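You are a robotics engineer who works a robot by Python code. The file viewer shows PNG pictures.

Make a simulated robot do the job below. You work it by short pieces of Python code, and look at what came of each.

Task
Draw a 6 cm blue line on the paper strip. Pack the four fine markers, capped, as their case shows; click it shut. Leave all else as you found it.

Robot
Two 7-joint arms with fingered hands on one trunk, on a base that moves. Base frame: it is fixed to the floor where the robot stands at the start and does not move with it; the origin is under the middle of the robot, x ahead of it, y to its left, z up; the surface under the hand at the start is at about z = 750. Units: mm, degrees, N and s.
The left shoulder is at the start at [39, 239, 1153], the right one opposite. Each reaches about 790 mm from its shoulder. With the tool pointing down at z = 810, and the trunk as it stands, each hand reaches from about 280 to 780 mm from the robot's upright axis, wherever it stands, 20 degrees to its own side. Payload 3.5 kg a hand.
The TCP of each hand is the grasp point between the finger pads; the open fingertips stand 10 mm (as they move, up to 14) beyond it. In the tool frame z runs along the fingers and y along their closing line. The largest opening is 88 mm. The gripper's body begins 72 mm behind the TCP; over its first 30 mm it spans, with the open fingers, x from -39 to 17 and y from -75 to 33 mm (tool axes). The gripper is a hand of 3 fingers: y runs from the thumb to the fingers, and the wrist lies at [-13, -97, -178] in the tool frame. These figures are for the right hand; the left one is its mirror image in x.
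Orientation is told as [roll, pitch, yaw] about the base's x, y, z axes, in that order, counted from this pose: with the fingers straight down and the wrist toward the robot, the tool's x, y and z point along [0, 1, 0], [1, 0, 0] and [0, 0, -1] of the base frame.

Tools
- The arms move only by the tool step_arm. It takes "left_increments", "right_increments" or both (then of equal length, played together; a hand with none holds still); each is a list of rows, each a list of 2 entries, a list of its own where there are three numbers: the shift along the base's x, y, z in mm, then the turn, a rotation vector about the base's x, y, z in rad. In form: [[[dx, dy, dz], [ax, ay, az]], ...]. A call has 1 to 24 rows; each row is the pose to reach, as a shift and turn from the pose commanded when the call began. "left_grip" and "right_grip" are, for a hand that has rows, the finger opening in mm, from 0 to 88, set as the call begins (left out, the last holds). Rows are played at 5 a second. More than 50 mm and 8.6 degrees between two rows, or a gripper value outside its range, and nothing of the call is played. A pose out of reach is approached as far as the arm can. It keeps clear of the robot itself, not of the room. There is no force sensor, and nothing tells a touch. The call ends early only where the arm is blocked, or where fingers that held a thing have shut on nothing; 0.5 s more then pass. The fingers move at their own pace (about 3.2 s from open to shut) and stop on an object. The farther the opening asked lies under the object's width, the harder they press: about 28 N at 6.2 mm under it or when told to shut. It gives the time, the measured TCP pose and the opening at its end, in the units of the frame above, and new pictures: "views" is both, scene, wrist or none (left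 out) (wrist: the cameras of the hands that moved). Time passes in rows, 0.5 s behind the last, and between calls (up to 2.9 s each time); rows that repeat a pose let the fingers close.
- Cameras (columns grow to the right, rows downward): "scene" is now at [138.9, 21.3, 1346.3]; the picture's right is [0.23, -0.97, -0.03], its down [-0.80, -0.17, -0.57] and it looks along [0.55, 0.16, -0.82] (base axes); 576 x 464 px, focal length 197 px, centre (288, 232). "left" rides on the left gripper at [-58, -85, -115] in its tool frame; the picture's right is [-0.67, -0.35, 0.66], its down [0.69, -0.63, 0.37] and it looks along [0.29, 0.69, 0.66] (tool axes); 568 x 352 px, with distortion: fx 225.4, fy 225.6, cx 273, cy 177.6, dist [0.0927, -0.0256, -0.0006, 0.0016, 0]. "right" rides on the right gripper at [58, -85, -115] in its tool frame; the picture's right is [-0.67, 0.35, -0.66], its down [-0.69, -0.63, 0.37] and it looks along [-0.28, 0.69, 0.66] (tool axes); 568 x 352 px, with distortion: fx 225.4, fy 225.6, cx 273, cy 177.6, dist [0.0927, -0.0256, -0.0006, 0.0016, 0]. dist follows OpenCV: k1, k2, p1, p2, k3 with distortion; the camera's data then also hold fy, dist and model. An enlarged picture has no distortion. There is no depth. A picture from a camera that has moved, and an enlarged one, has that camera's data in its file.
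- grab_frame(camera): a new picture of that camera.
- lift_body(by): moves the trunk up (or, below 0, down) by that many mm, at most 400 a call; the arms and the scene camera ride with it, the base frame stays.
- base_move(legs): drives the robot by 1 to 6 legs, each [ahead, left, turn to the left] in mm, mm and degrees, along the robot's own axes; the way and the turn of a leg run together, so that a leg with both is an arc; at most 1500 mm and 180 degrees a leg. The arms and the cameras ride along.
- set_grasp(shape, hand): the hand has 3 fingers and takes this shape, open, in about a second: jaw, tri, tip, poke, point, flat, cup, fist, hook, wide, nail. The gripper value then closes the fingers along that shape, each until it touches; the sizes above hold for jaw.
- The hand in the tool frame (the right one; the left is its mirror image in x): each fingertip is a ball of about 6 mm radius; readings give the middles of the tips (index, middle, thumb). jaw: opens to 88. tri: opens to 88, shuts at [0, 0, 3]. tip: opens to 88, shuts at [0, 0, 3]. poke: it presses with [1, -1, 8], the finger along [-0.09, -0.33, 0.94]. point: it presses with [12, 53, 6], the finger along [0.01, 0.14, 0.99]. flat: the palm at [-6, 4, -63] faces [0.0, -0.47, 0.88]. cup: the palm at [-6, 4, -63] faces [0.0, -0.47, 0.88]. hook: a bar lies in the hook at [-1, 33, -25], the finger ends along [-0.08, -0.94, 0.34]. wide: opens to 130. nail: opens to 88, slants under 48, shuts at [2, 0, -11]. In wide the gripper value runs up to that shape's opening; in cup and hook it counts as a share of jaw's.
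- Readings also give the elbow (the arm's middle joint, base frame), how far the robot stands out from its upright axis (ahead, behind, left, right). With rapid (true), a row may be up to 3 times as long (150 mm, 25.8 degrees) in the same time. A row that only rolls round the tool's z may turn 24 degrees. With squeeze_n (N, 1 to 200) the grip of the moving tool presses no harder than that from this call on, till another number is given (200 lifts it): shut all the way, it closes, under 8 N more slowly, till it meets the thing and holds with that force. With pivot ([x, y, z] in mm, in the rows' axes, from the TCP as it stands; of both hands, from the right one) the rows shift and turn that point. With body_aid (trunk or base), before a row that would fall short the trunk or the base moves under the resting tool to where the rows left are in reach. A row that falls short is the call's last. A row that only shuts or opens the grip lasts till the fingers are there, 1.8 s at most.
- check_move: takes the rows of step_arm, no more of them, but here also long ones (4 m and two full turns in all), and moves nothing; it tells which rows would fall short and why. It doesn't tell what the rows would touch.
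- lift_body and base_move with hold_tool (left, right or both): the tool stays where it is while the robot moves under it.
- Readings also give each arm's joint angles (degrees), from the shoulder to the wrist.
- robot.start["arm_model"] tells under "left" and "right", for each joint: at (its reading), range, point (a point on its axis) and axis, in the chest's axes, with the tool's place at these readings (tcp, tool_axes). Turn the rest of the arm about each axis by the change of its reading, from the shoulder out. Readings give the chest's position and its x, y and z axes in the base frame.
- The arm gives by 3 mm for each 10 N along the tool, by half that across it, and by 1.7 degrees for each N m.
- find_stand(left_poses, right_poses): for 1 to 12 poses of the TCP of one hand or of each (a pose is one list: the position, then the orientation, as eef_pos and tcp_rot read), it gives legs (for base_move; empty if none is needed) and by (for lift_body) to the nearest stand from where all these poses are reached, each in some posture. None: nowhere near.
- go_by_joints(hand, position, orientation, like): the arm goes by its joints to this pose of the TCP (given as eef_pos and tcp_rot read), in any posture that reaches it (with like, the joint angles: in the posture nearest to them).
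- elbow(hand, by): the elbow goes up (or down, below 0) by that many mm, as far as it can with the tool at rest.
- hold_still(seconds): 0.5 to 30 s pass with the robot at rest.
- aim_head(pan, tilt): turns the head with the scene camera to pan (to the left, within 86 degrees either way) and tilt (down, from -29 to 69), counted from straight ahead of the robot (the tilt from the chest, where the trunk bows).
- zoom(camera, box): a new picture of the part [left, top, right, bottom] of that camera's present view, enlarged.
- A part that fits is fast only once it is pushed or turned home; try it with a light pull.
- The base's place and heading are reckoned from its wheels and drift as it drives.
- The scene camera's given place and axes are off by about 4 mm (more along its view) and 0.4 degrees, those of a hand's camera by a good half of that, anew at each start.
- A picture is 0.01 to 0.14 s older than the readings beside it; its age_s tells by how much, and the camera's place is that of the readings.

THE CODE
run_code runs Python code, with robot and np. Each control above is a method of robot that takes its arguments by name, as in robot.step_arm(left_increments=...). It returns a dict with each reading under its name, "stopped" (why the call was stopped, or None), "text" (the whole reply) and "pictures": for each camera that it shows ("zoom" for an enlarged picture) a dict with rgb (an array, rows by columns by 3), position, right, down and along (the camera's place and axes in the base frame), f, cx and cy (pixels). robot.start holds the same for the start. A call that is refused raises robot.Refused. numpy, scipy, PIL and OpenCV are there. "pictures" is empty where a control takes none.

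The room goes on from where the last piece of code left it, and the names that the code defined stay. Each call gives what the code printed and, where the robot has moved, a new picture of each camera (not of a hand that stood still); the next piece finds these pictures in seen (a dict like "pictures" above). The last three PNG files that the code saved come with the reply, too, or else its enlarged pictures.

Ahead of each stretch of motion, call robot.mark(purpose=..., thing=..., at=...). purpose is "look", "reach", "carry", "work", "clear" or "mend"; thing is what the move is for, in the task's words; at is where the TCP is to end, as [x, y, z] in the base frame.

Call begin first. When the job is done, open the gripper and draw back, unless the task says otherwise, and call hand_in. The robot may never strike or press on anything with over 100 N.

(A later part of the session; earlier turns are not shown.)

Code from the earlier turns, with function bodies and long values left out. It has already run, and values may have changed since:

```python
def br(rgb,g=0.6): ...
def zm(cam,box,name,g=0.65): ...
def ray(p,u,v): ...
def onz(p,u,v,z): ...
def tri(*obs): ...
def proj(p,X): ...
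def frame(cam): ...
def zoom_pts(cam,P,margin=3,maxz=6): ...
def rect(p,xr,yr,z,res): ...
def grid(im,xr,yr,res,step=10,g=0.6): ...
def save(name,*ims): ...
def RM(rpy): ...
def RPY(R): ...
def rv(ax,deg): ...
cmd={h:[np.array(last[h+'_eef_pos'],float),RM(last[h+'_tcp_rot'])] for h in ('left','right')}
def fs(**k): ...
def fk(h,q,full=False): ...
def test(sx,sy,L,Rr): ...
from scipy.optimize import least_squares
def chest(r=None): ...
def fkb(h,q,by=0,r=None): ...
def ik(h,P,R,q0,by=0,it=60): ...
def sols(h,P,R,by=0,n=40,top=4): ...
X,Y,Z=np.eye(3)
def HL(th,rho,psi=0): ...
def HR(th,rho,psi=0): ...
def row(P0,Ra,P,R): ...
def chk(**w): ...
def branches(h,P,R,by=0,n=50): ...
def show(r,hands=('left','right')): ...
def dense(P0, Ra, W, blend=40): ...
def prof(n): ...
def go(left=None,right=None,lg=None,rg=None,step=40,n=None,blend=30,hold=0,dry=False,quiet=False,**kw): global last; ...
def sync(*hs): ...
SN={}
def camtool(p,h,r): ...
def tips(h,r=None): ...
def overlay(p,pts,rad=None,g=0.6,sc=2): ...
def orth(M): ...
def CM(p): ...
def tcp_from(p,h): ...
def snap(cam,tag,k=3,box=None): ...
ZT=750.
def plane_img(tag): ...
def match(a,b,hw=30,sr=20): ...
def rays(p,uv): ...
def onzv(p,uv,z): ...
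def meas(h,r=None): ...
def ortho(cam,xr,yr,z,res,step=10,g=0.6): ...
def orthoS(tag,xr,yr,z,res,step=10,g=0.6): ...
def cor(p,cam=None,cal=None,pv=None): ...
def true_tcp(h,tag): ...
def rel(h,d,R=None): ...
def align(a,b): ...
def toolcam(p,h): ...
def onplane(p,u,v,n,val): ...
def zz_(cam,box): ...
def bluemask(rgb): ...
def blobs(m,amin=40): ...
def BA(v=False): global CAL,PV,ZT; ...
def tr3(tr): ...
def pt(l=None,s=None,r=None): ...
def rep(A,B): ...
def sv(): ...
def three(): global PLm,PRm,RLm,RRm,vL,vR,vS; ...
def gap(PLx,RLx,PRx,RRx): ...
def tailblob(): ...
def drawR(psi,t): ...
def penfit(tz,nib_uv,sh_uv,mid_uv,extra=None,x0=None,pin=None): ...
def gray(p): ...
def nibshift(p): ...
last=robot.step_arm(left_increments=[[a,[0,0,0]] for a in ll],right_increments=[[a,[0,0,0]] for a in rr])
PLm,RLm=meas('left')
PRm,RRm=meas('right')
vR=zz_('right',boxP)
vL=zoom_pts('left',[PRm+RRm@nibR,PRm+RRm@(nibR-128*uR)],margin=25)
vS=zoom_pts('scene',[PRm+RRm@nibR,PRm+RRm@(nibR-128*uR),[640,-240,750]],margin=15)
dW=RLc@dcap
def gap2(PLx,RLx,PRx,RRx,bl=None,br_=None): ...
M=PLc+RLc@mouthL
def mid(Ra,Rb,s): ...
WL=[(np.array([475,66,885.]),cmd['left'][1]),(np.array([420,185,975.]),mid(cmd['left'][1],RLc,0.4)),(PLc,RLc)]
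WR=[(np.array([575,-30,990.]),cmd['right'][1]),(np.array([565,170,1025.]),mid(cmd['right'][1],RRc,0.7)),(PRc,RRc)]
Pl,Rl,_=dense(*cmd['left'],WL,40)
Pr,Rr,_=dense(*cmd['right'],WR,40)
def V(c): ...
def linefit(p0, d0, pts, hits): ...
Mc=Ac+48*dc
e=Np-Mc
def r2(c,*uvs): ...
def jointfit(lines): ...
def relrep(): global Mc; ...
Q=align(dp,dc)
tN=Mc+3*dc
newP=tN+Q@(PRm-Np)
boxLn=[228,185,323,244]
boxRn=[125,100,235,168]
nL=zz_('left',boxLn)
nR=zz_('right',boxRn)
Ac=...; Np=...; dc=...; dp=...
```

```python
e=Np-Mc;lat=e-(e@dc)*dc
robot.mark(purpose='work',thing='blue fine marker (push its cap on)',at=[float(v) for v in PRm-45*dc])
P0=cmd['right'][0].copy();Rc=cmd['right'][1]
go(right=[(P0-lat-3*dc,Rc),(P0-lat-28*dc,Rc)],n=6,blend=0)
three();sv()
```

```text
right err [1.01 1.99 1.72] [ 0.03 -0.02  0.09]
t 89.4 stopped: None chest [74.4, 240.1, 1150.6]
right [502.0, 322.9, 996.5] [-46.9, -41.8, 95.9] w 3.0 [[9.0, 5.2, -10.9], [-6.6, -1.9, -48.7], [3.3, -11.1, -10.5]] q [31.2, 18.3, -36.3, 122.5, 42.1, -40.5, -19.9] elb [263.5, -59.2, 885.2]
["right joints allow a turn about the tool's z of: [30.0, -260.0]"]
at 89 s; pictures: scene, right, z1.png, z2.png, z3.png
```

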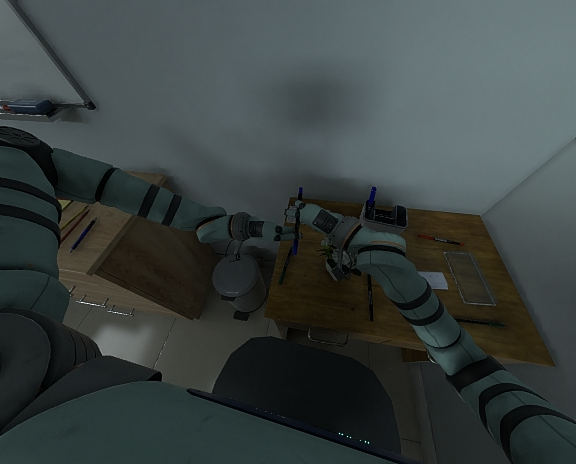

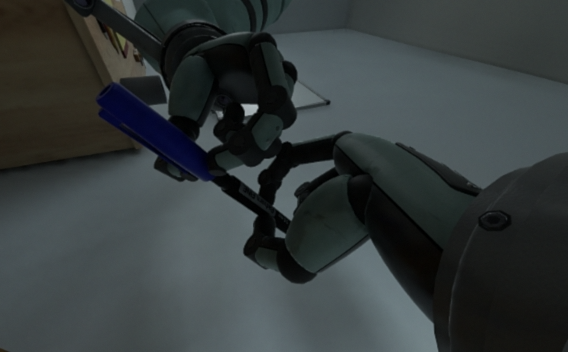

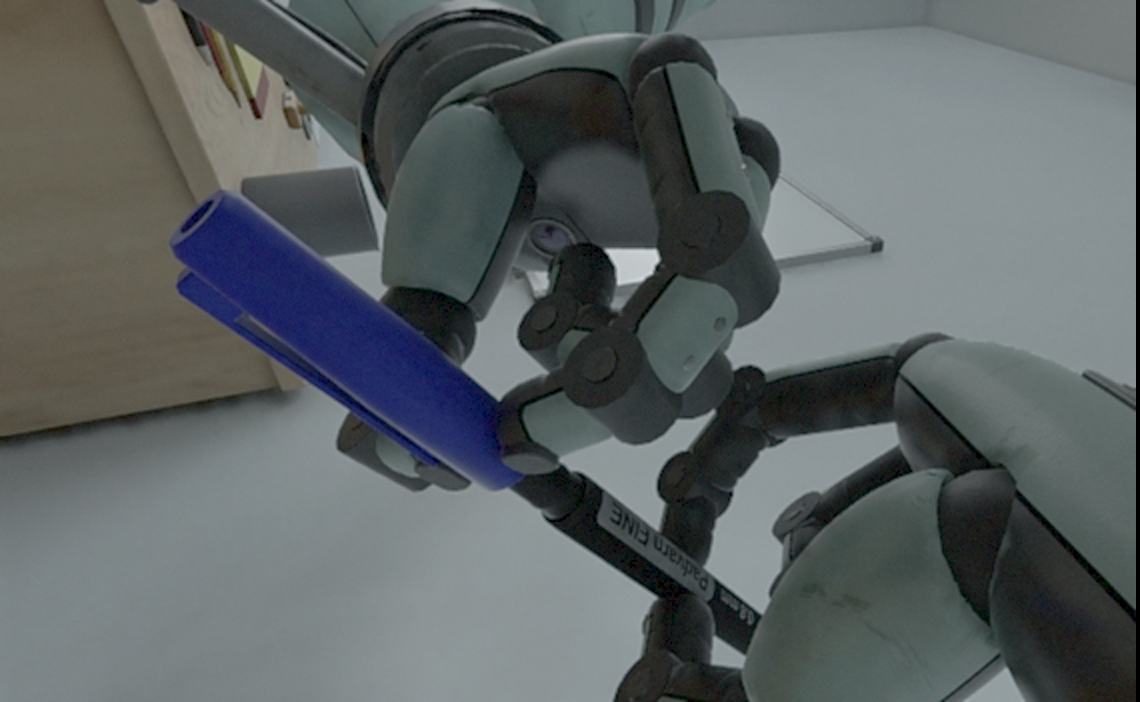

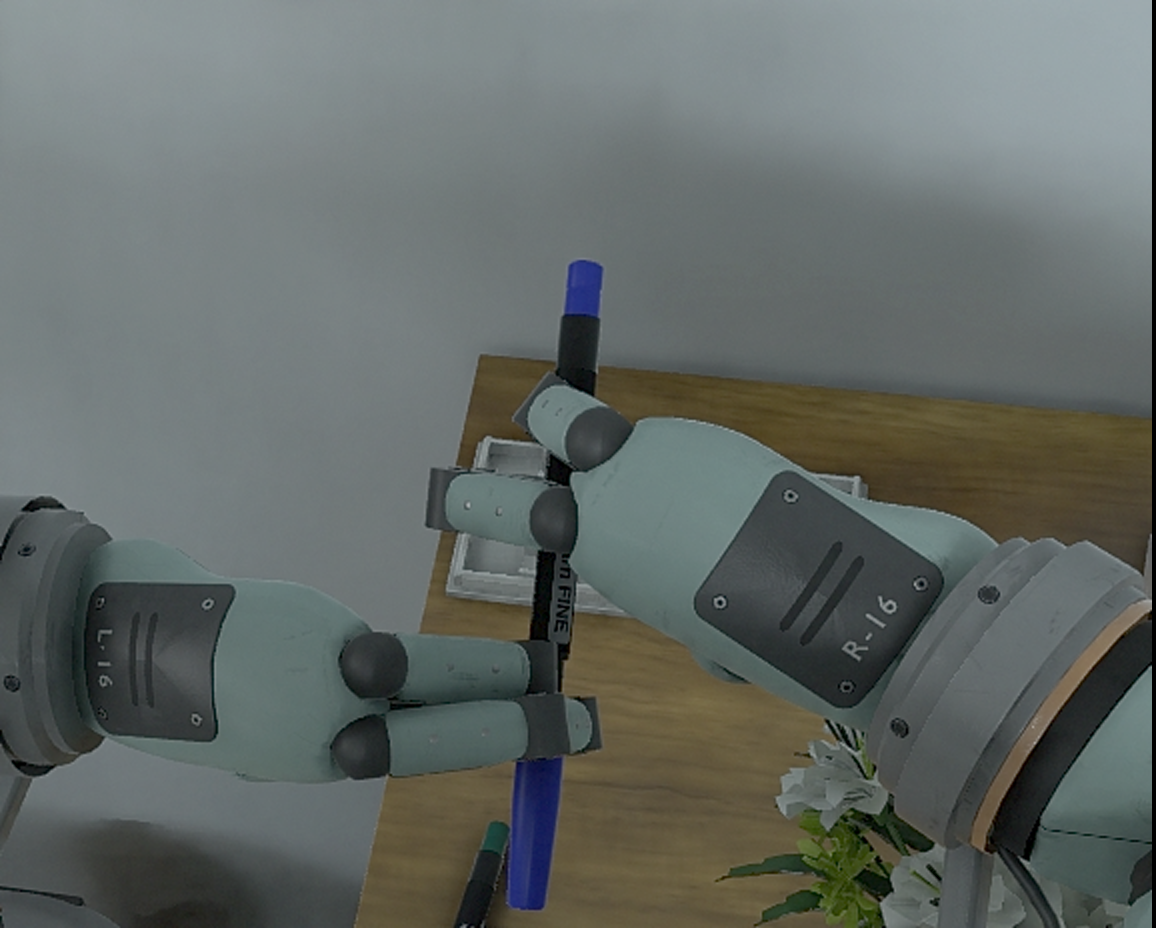

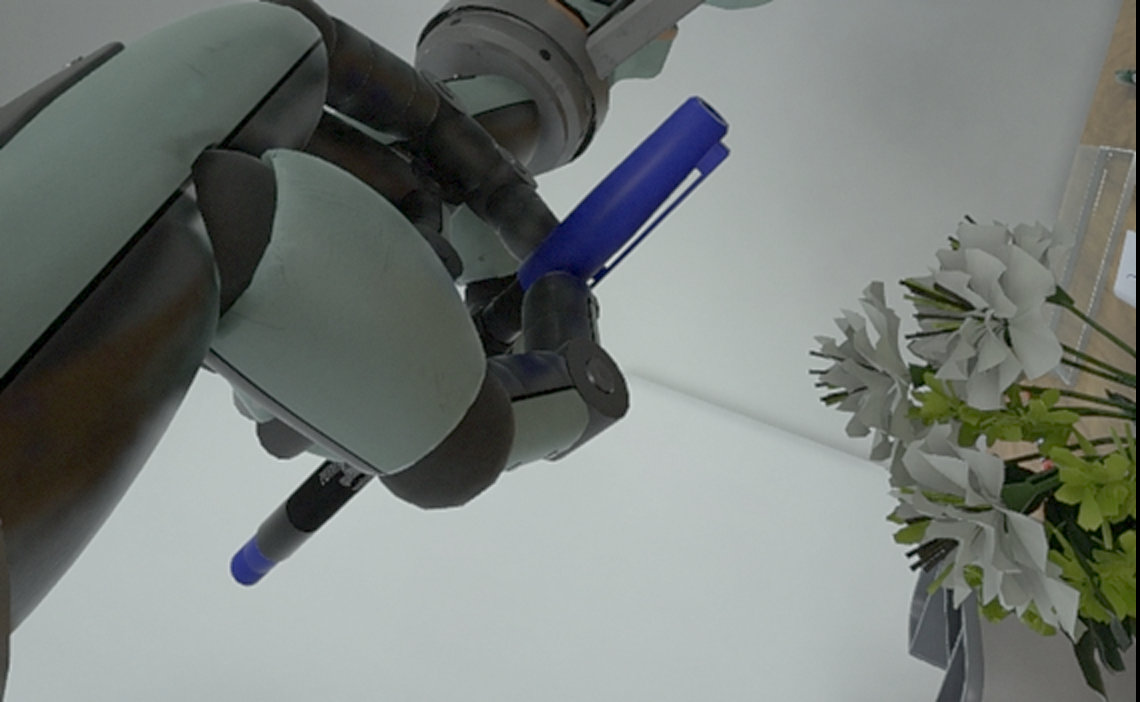

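```python
boxRn=[175,148,270,207];n0=zz_('right',boxRn);PL0,PR0=PLm.copy(),PRm.copy()
go(left=rel('left',[0,0,0]),right=rel('right',-15*dc+[0,-0.8,-0.3]),n=5,lg=0,rg=0,squeeze_n=13)
three();sv();n1=zz_('right',boxRn);save('z2.png',br(n0['rgb'],.45),br(n1['rgb'],.45))
print('left moved',(PLm-PL0)@dc,'right moved',(PRm-PR0)@dc)
```

```text
left err [-0.74 -0.65  1.45] [-0.08  0.28 -0.22]
right err [-0.21 -0.02  1.08] [ 0.02 -0.23  0.24]
t 90.9 stopped: None chest [74.4, 240.1, 1150.6]
left [448.6, 305.5, 966.7] [51.8, -45.6, -123.4] w 3.4 [[-2.7, 5.5, -10.0], [7.9, -2.3, -49.9], [-2.6, -12.1, -12.0]] q [88.7, 69.8, -117.1, 120.4, -108.0, -56.0, 171.9] elb [339.0, 698.9, 1184.6]
right [490.6, 320.9, 987.5] [-47.0, -41.9, 96.0] w 4.1 [[4.2, 6.1, -10.1], [-6.6, -1.9, -48.7], [2.4, -11.6, -11.7]] q [28.6, 18.7, -37.4, 124.2, 40.7, -39.7, -20.6] elb [250.3, -62.2, 880.6]
["left joints allow a turn about the tool's z of: [170.0, -10.0]", "right joints allow a turn about the tool's z of: [30.0, -240.0]"]
left moved -0.3979874794033819 right moved -16.78927188322247
at 91 s; pictures: scene, right, z1.png, z3.png, z2.png
```

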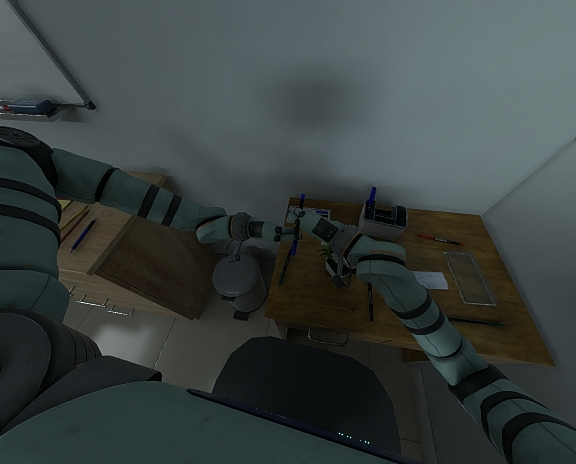

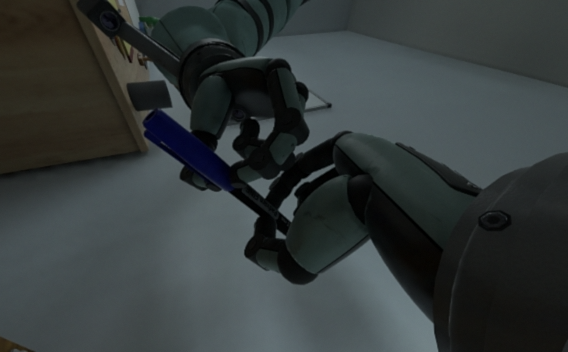

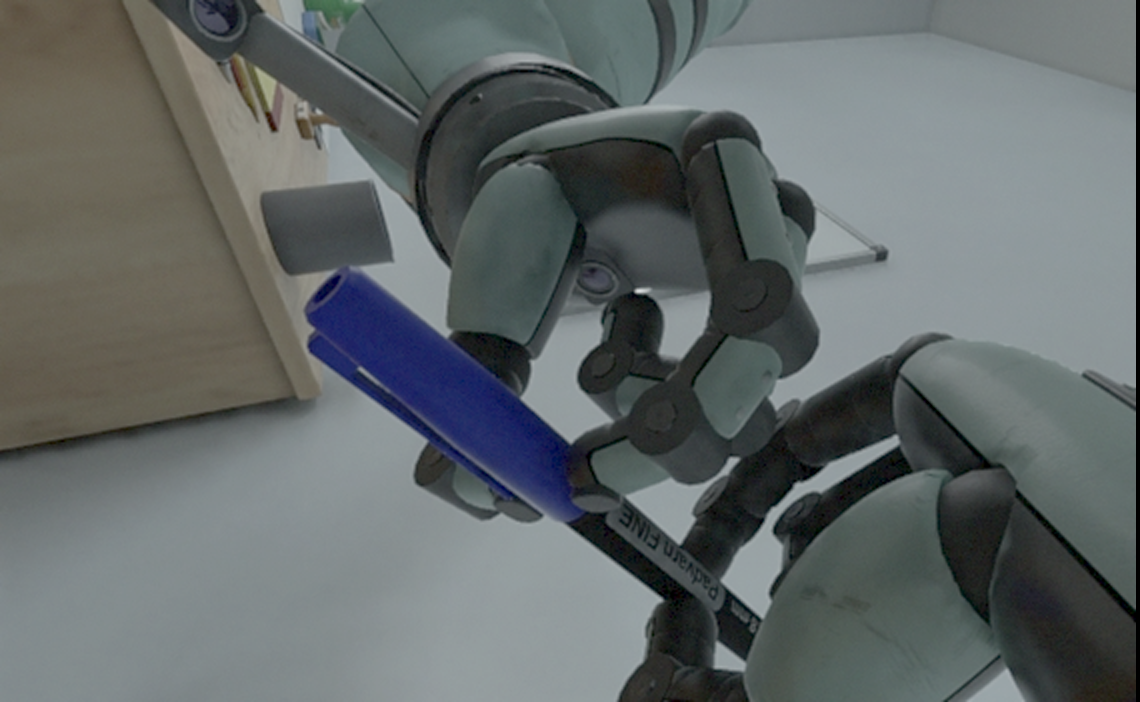

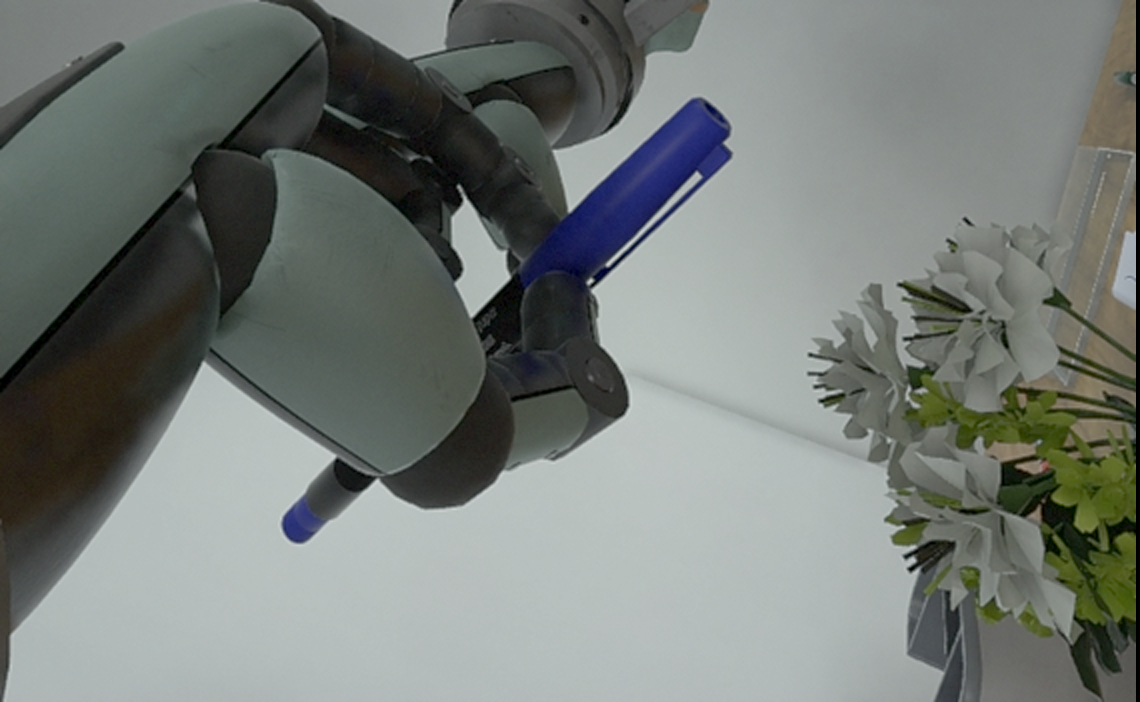

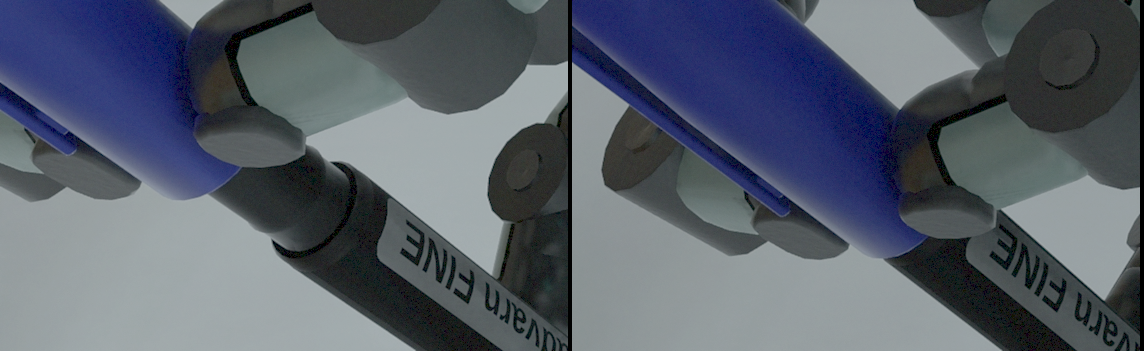

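```python
(A,e1),(B,e2)=pt((714,113),None,(327,290)),pt((298,527),tuple(2*np.array(min(blobs(bluemask(vS['rgb'])),key=lambda a:a[1][1])[1])+[2,-25]));print(A,e1,B,e2);rep(A,B)
dW=(B-A)/np.linalg.norm(B-A);vS0=vS
go(right=rel('right',-6*dW),n=2)
three();sv();n2=zz_('right',boxRn);save('z3.png',np.vstack([np.hstack([br(n1['rgb'],.45),br(n2['rgb'],.45)]),np.hstack([br(vS0['rgb'])[:,:568],br(vS['rgb'])[:,:568]])]))
print('left moved',(PLm-PL0)@dc,'right moved',(PRm-PR0)@dc);show(last,['left'])
```

```text
[408.61 314.95 944.18] [0.0, 0.0] [ 526.7   315.41 1019.32] [0.4, 0.4]
len 139.96796290809462 in left [-44.47  -6.46 -15.53] [94.41  1.49  0.  ]
in right [ 79.91 -26.41 -34.91] [-47.06  14.56   7.44] at x=0 [ 0.   -0.62 -8.26]
right err [1.61 0.7  0.42] [ 0.06 -0.11  0.29]
t 91.6 stopped: None chest [74.3, 240.1, 1150.6]
right [486.3, 321.1, 985.3] [-47.0, -41.9, 96.0] w 3.5 [[3.8, 5.6, -10.2], [-6.6, -1.9, -48.7], [2.4, -11.6, -11.7]] q [27.7, 18.7, -37.7, 124.7, 40.0, -39.5, -20.8] elb [246.1, -66.0, 880.6]
["right joints allow a turn about the tool's z of: [30.0, -230.0]"]
left moved -2.4241794628168596 right moved -21.505828880067842
t 91.6 stopped: None chest [74.3, 240.1, 1150.6]
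left [448.4, 306.7, 966.5] [51.7, -45.7, -123.3] w 3.4 [[-2.7, 5.5, -10.0], [7.9, -2.3, -49.9], [-2.5, -11.9, -12.1]] q [88.6, 69.8, -117.2, 120.6, -108.0, -56.0, 171.6] elb [334.6, 695.9, 1180.8]
["right joints allow a turn about the tool's z of: [30.0, -230.0]"]
at 92 s; pictures: scene, right, z1.png, z2.png, z3.png
```

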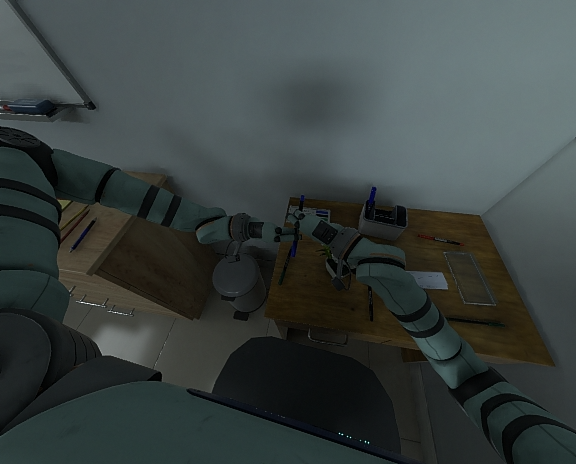

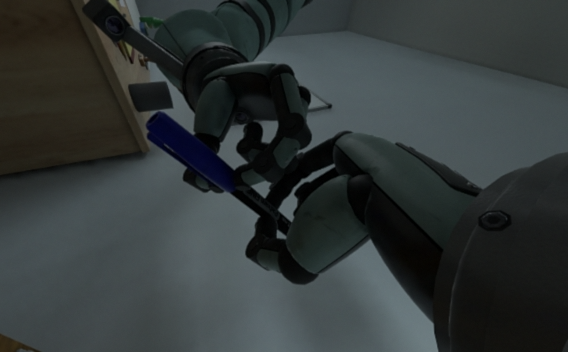

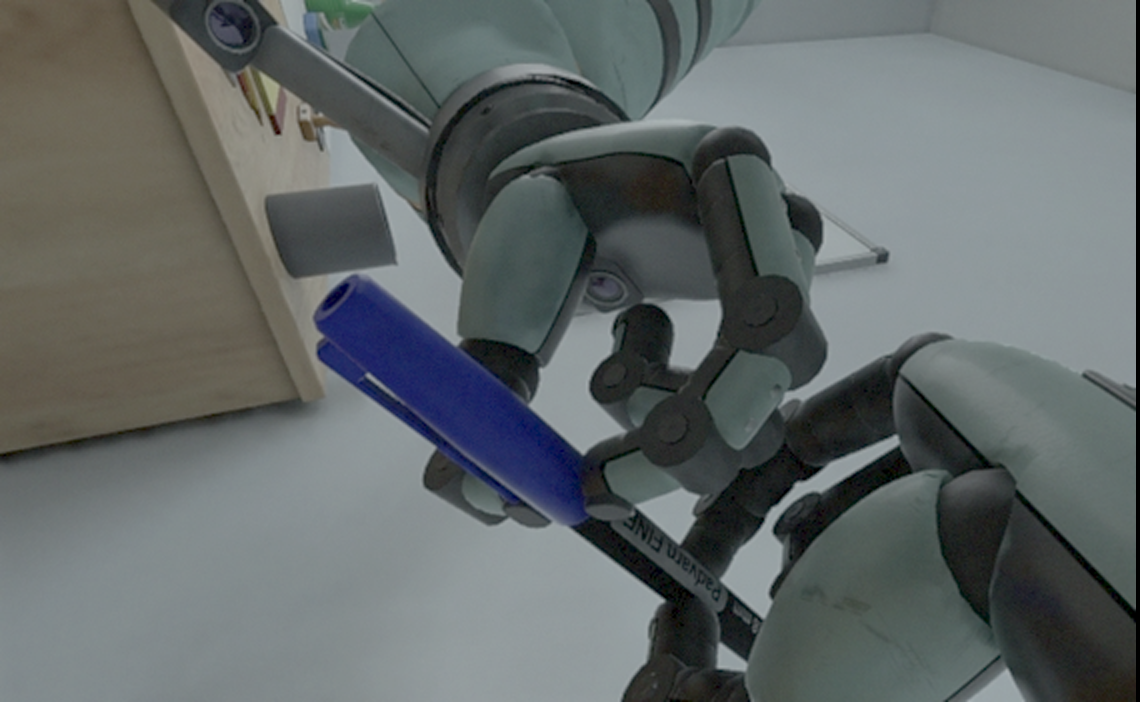

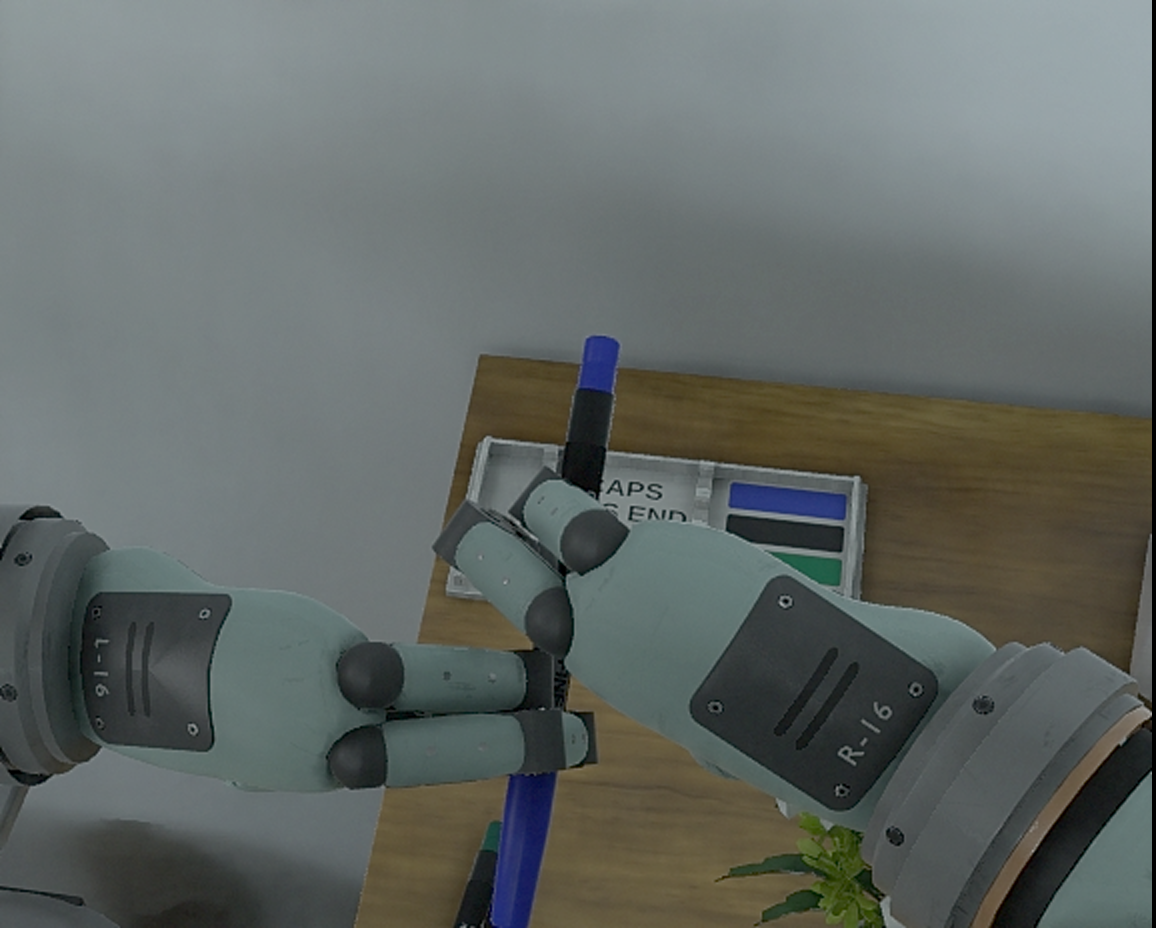

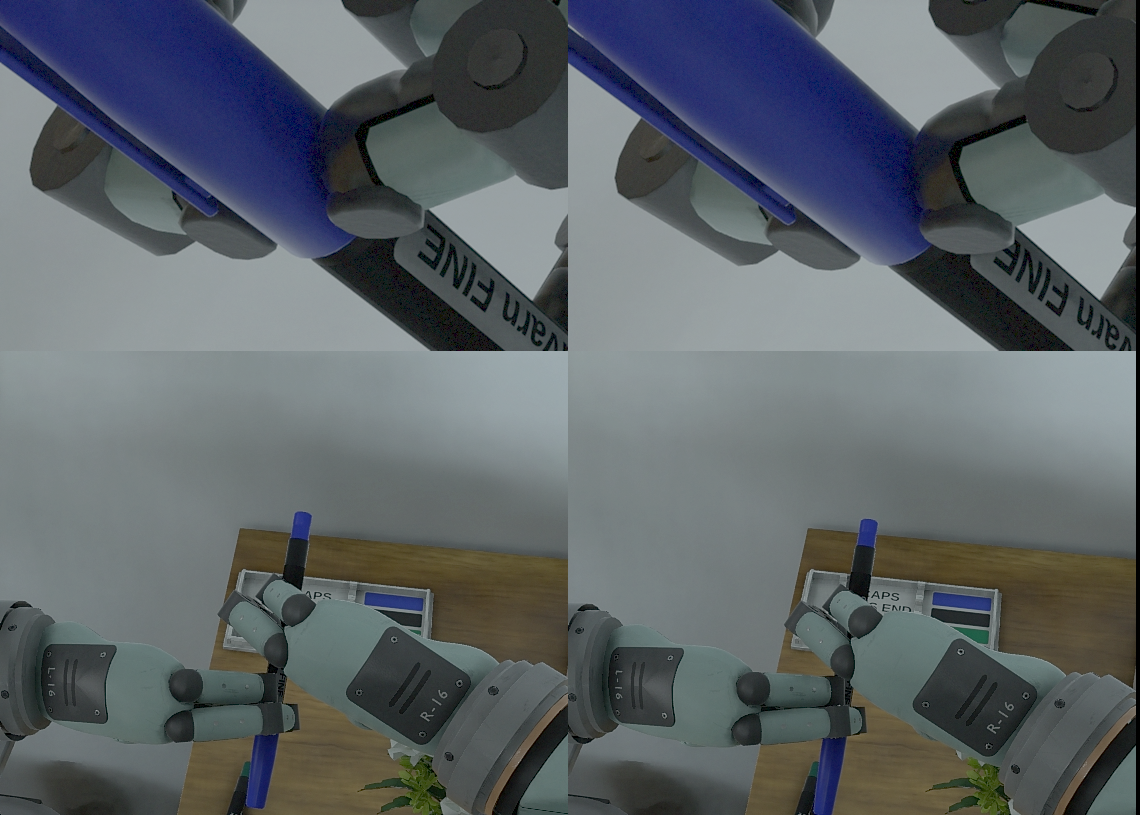

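```python
go(right=rel('right',13.5*dW),n=3)
three();sv();n3=zz_('right',boxRn);save('z2.png',br(n2['rgb'],.45),br(n3['rgb'],.45))
print('left moved',(PLm-PL0)@dc,'right moved',(PRm-PR0)@dc);show(last,['left'])
```

```text
right err [-2.56 -0.3  -0.67] [ 0.06 -0.18  0.32]
t 92.6 stopped: None chest [74.5, 240.1, 1150.6]
right [493.2, 320.6, 991.0] [-47.0, -41.9, 96.1] w 4.1 [[4.8, 6.5, -11.3], [-6.6, -1.9, -48.7], [2.7, -11.2, -12.3]] q [29.6, 19.1, -37.1, 123.8, 41.3, -39.8, -20.1] elb [256.9, -66.6, 886.2]
["right joints allow a turn about the tool's z of: [30.0, -250.0]"]
left moved 1.6036693382760119 right moved -12.25299724332162
t 92.6 stopped: None chest [74.5, 240.1, 1150.6]
left [451.6, 305.9, 968.3] [51.8, -45.6, -123.4] w 2.7 [[-2.7, 5.5, -10.0], [7.9, -2.3, -49.9], [-1.2, -12.3, -11.4]] q [88.9, 69.8, -117.1, 120.2, -108.1, -56.1, 172.2] elb [336.3, 691.7, 1184.9]
["right joints allow a turn about the tool's z of: [30.0, -250.0]"]
at 93 s; pictures: scene, right, left, z1.png, z3.png, z2.png
```

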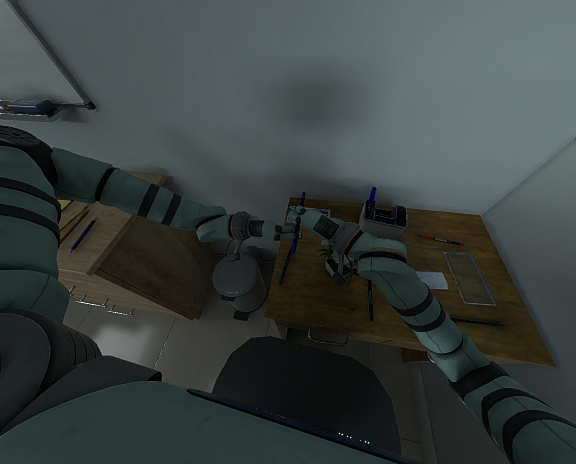

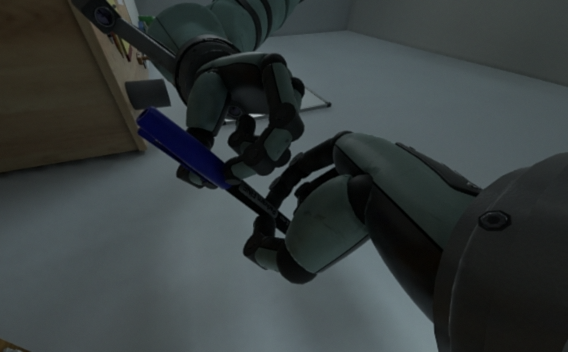

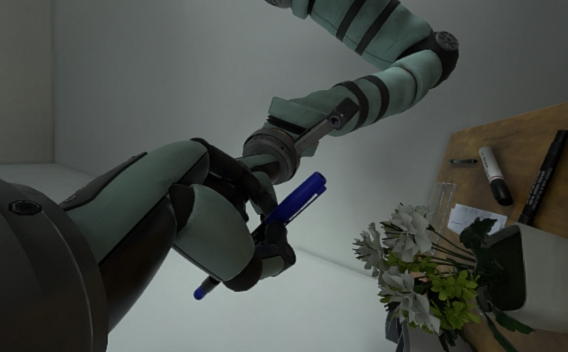

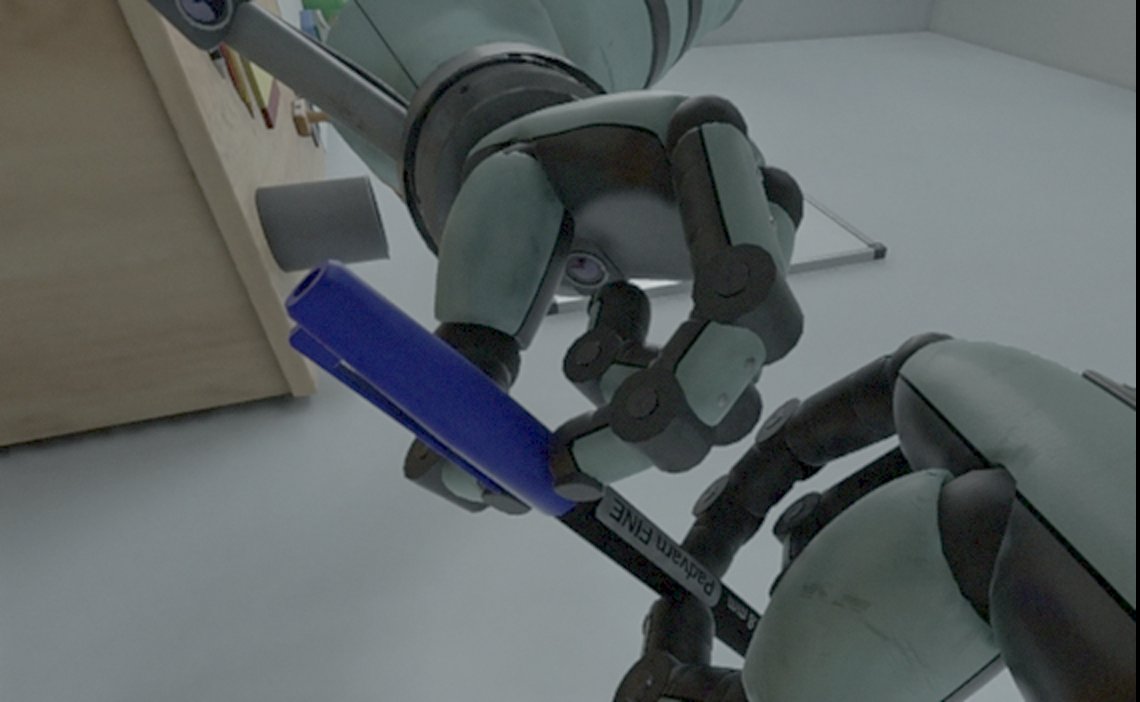

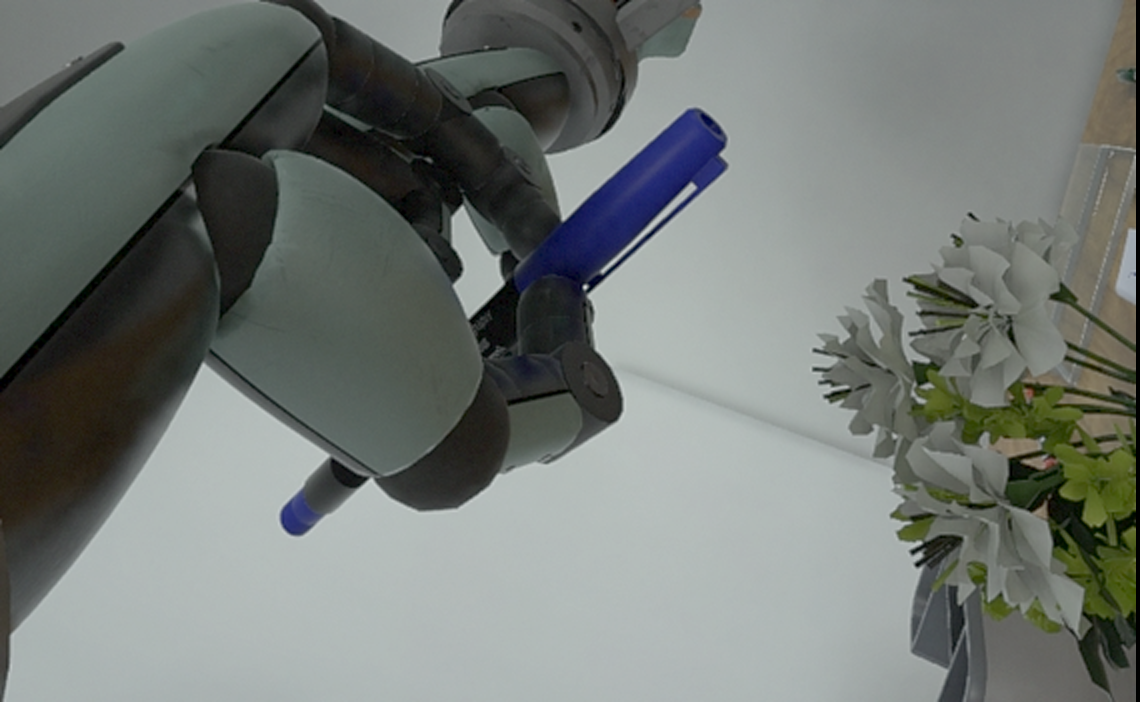

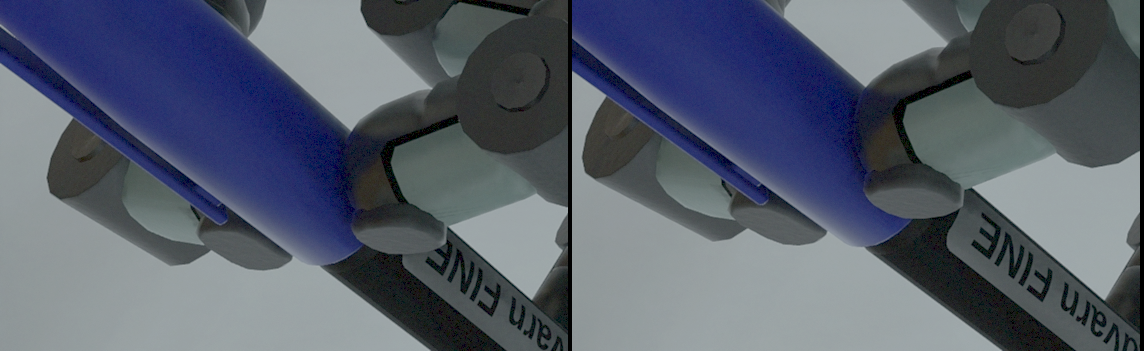

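```python
q=cor(SN['L1'])
for uv in ((782,40),(850,120),(905,190),(990,300),(1090,410),(1160,505)): print(uv,[onplane(q,*uv,Y,y).round(0) for y in (330,240,150)])
print('bumper',[onz(q,1300,750,z).round(0) for z in (100,150,200)])
robot.mark(purpose='clear',thing='blue fine marker',at=[float(v) for v in PRm+RRm@[-15,0,-45]])
go(left=rel('left',[0,0,0]),right=rel('right',-5*dW),n=1,lg=0,rg=0,squeeze_n=9,quiet=True)
P0=cmd['right'][0].copy();Rc=cmd['right'][1]
back=-(RRm[:,2]-(RRm[:,2]@dW)*dW);back/=np.linalg.norm(back)
last=robot.step_arm(right_increments=[row(P0,Rc,P0+s*back+0.3*s*dW,Rc) for s in (0,0,0,4,14,28,40,46)],right_grip=38);show(last)
cmd['right'][0]=P0+46*(back+0.3*dW)
three();sv()
```

```text
(782, 40) [array([276., 330., 901.]), array([257., 240., 873.]), array([238., 150., 845.])]
(850, 120) [array([275., 330., 889.]), array([256., 240., 848.]), array([237., 150., 808.])]
(905, 190) [array([276., 330., 876.]), array([257., 240., 823.]), array([238., 150., 770.])]
(990, 300) [array([276., 330., 849.]), array([258., 240., 771.]), array([239., 150., 693.])]
(1090, 410) [array([274., 330., 808.]), array([255., 240., 691.]), array([235., 150., 573.])]
(1160, 505) [array([276., 330., 759.]), array([257., 240., 594.]), array([238., 150., 430.])]
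bumper [array([303., 264., 100.]), array([303., 274., 150.]), array([302., 283., 200.])]
t 96.1 stopped: None chest [73.6, 239.9, 1151.9]
left [451.6, 305.8, 967.3] [51.6, -45.6, -123.4] w 3.6 [[-7.2, 5.8, -10.3], [7.9, -2.3, -49.9], [-4.0, -11.8, -10.5]] q [88.6, 69.5, -117.0, 120.1, -108.0, -56.1, 172.0] elb [340.3, 692.4, 1183.0]
right [483.8, 295.7, 1028.9] [-46.8, -41.8, 95.9] w 39.0 [[1.2, 24.3, -9.9], [-7.0, -2.8, -40.4], [-0.1, -26.1, -11.2]] q [30.5, 21.2, -32.5, 131.2, 45.8, -48.2, -14.6] elb [262.0, -77.6, 891.1]
["right joints allow a turn about the tool's z of: [30.0, -300.0]"]
at 96 s; pictures: scene, right, z1.png, z2.png, z3.png
```

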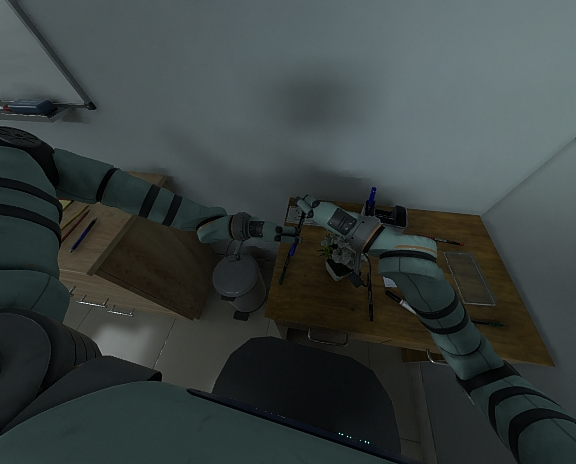

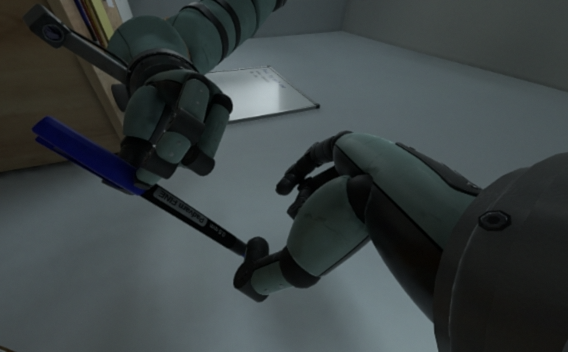

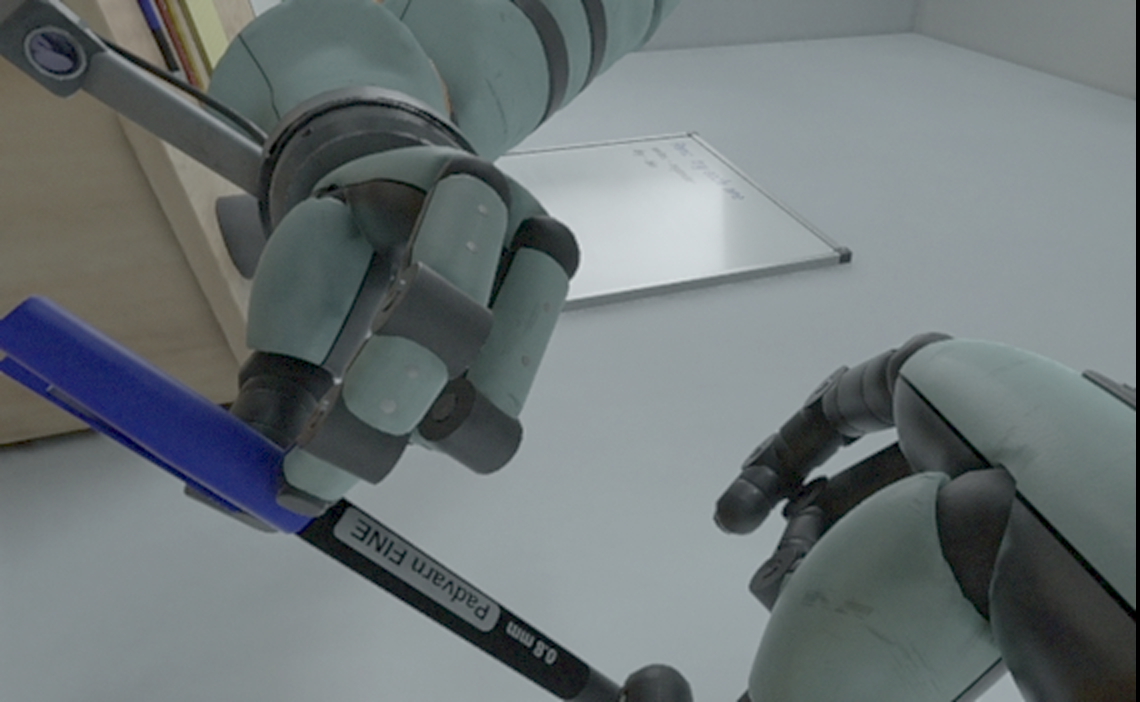

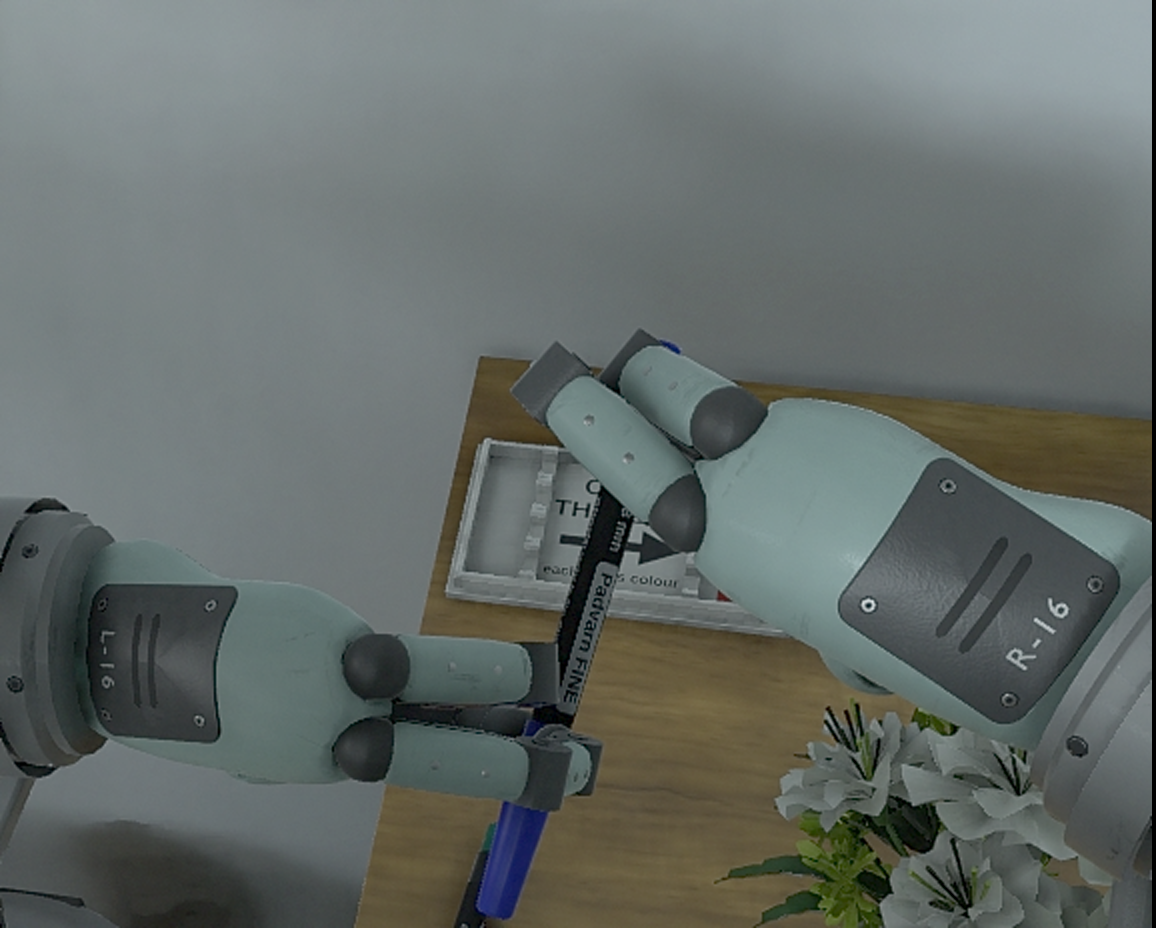

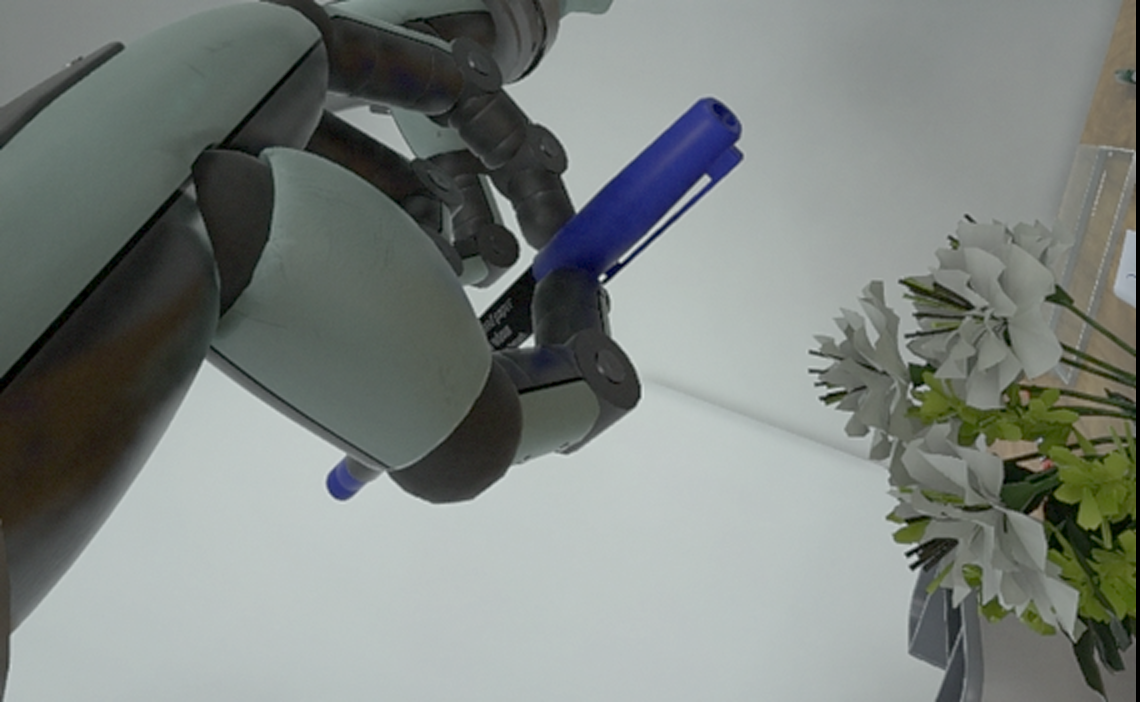

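```python
(A,e1),(B,e2)=pt((722,115),(494,915)),pt((341,485),(668,346));print(A,e1,B,e2);rep(A,B)
def simpath(h,q0,P0,Ra,W,by=0,blend=30,show_=True,N=10):
    P,R,_=dense(P0,Ra,W,blend);q=np.array(q0,float);out=[]
    for i in range(0,400,4):
        q,ok=ik(h,P[i+3],R[i+3],q,by,it=25);out.append((q.copy(),ok,fkb(h,q,by)[2][3]))
    if show_:
        for q_,ok,e in out[100//N-1::100//N]:print('   ',q_.round(0),ok,e.round(0))
    return out
o=simpath('left',[78.1,-5.8,-86.7,65.1,54.9,-83.7,113.0],Pl[0],Rl[0],WL,blend=40,N=4)
o=simpath('right',[14.7,46.1,-4.5,84.1,138.8,-76.1,-143.3],Pr[0],Rr[0],WR,blend=40,N=4)
print(tailblob(),blobs(bluemask(vL['rgb'])))
save('z1.png',orthoS('S1',(625,745),(225,410),ZT+12.5,0.2))
```

```text
[408.69 316.16 942.6 ] [0.5, 0.5] [ 524.81  300.05 1018.75] [0.4, 0.4]
len 139.7928549854497 in left [-45.95  -8.51 -16.39] [89.74 10.31 11.46]
in right [107.98 -37.1    4.06] [-24.85  -7.08  35.65] at x=0 [  0.   -12.7   29.74]
    [  85.   12.  -79.  105.   65. -107.  124.] True [ 421.  427. 1087.]
    [ 84.  38. -85. 140.  36. -93. 112.] True [ 418.  561. 1118.]
    [ 74.  64. -93. 140. -29. -41. 104.] True [ 345.  686. 1129.]
    [  85.   70. -114.  120. -111.  -55.  172.] False [ 334.  697. 1175.]
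    [  18.   58.   -3.  101.  138.  -68. -124.] True [ 199. -249.  993.]
    [ 27.  58. -14. 114. 124. -46. -97.] True [ 233. -241. 1000.]
    [ 39.  49. -31. 120.  77. -28. -43.] True [ 290. -196.  988.]
    [ 35.  14. -32. 117.  44. -44. -17.] True [283. -38. 895.]
[170.41 240.89] [(3353, array([323.28,  94.05])), (161, array([170.28, 240.89]))]
at 96 s; pictures: z1.png
```

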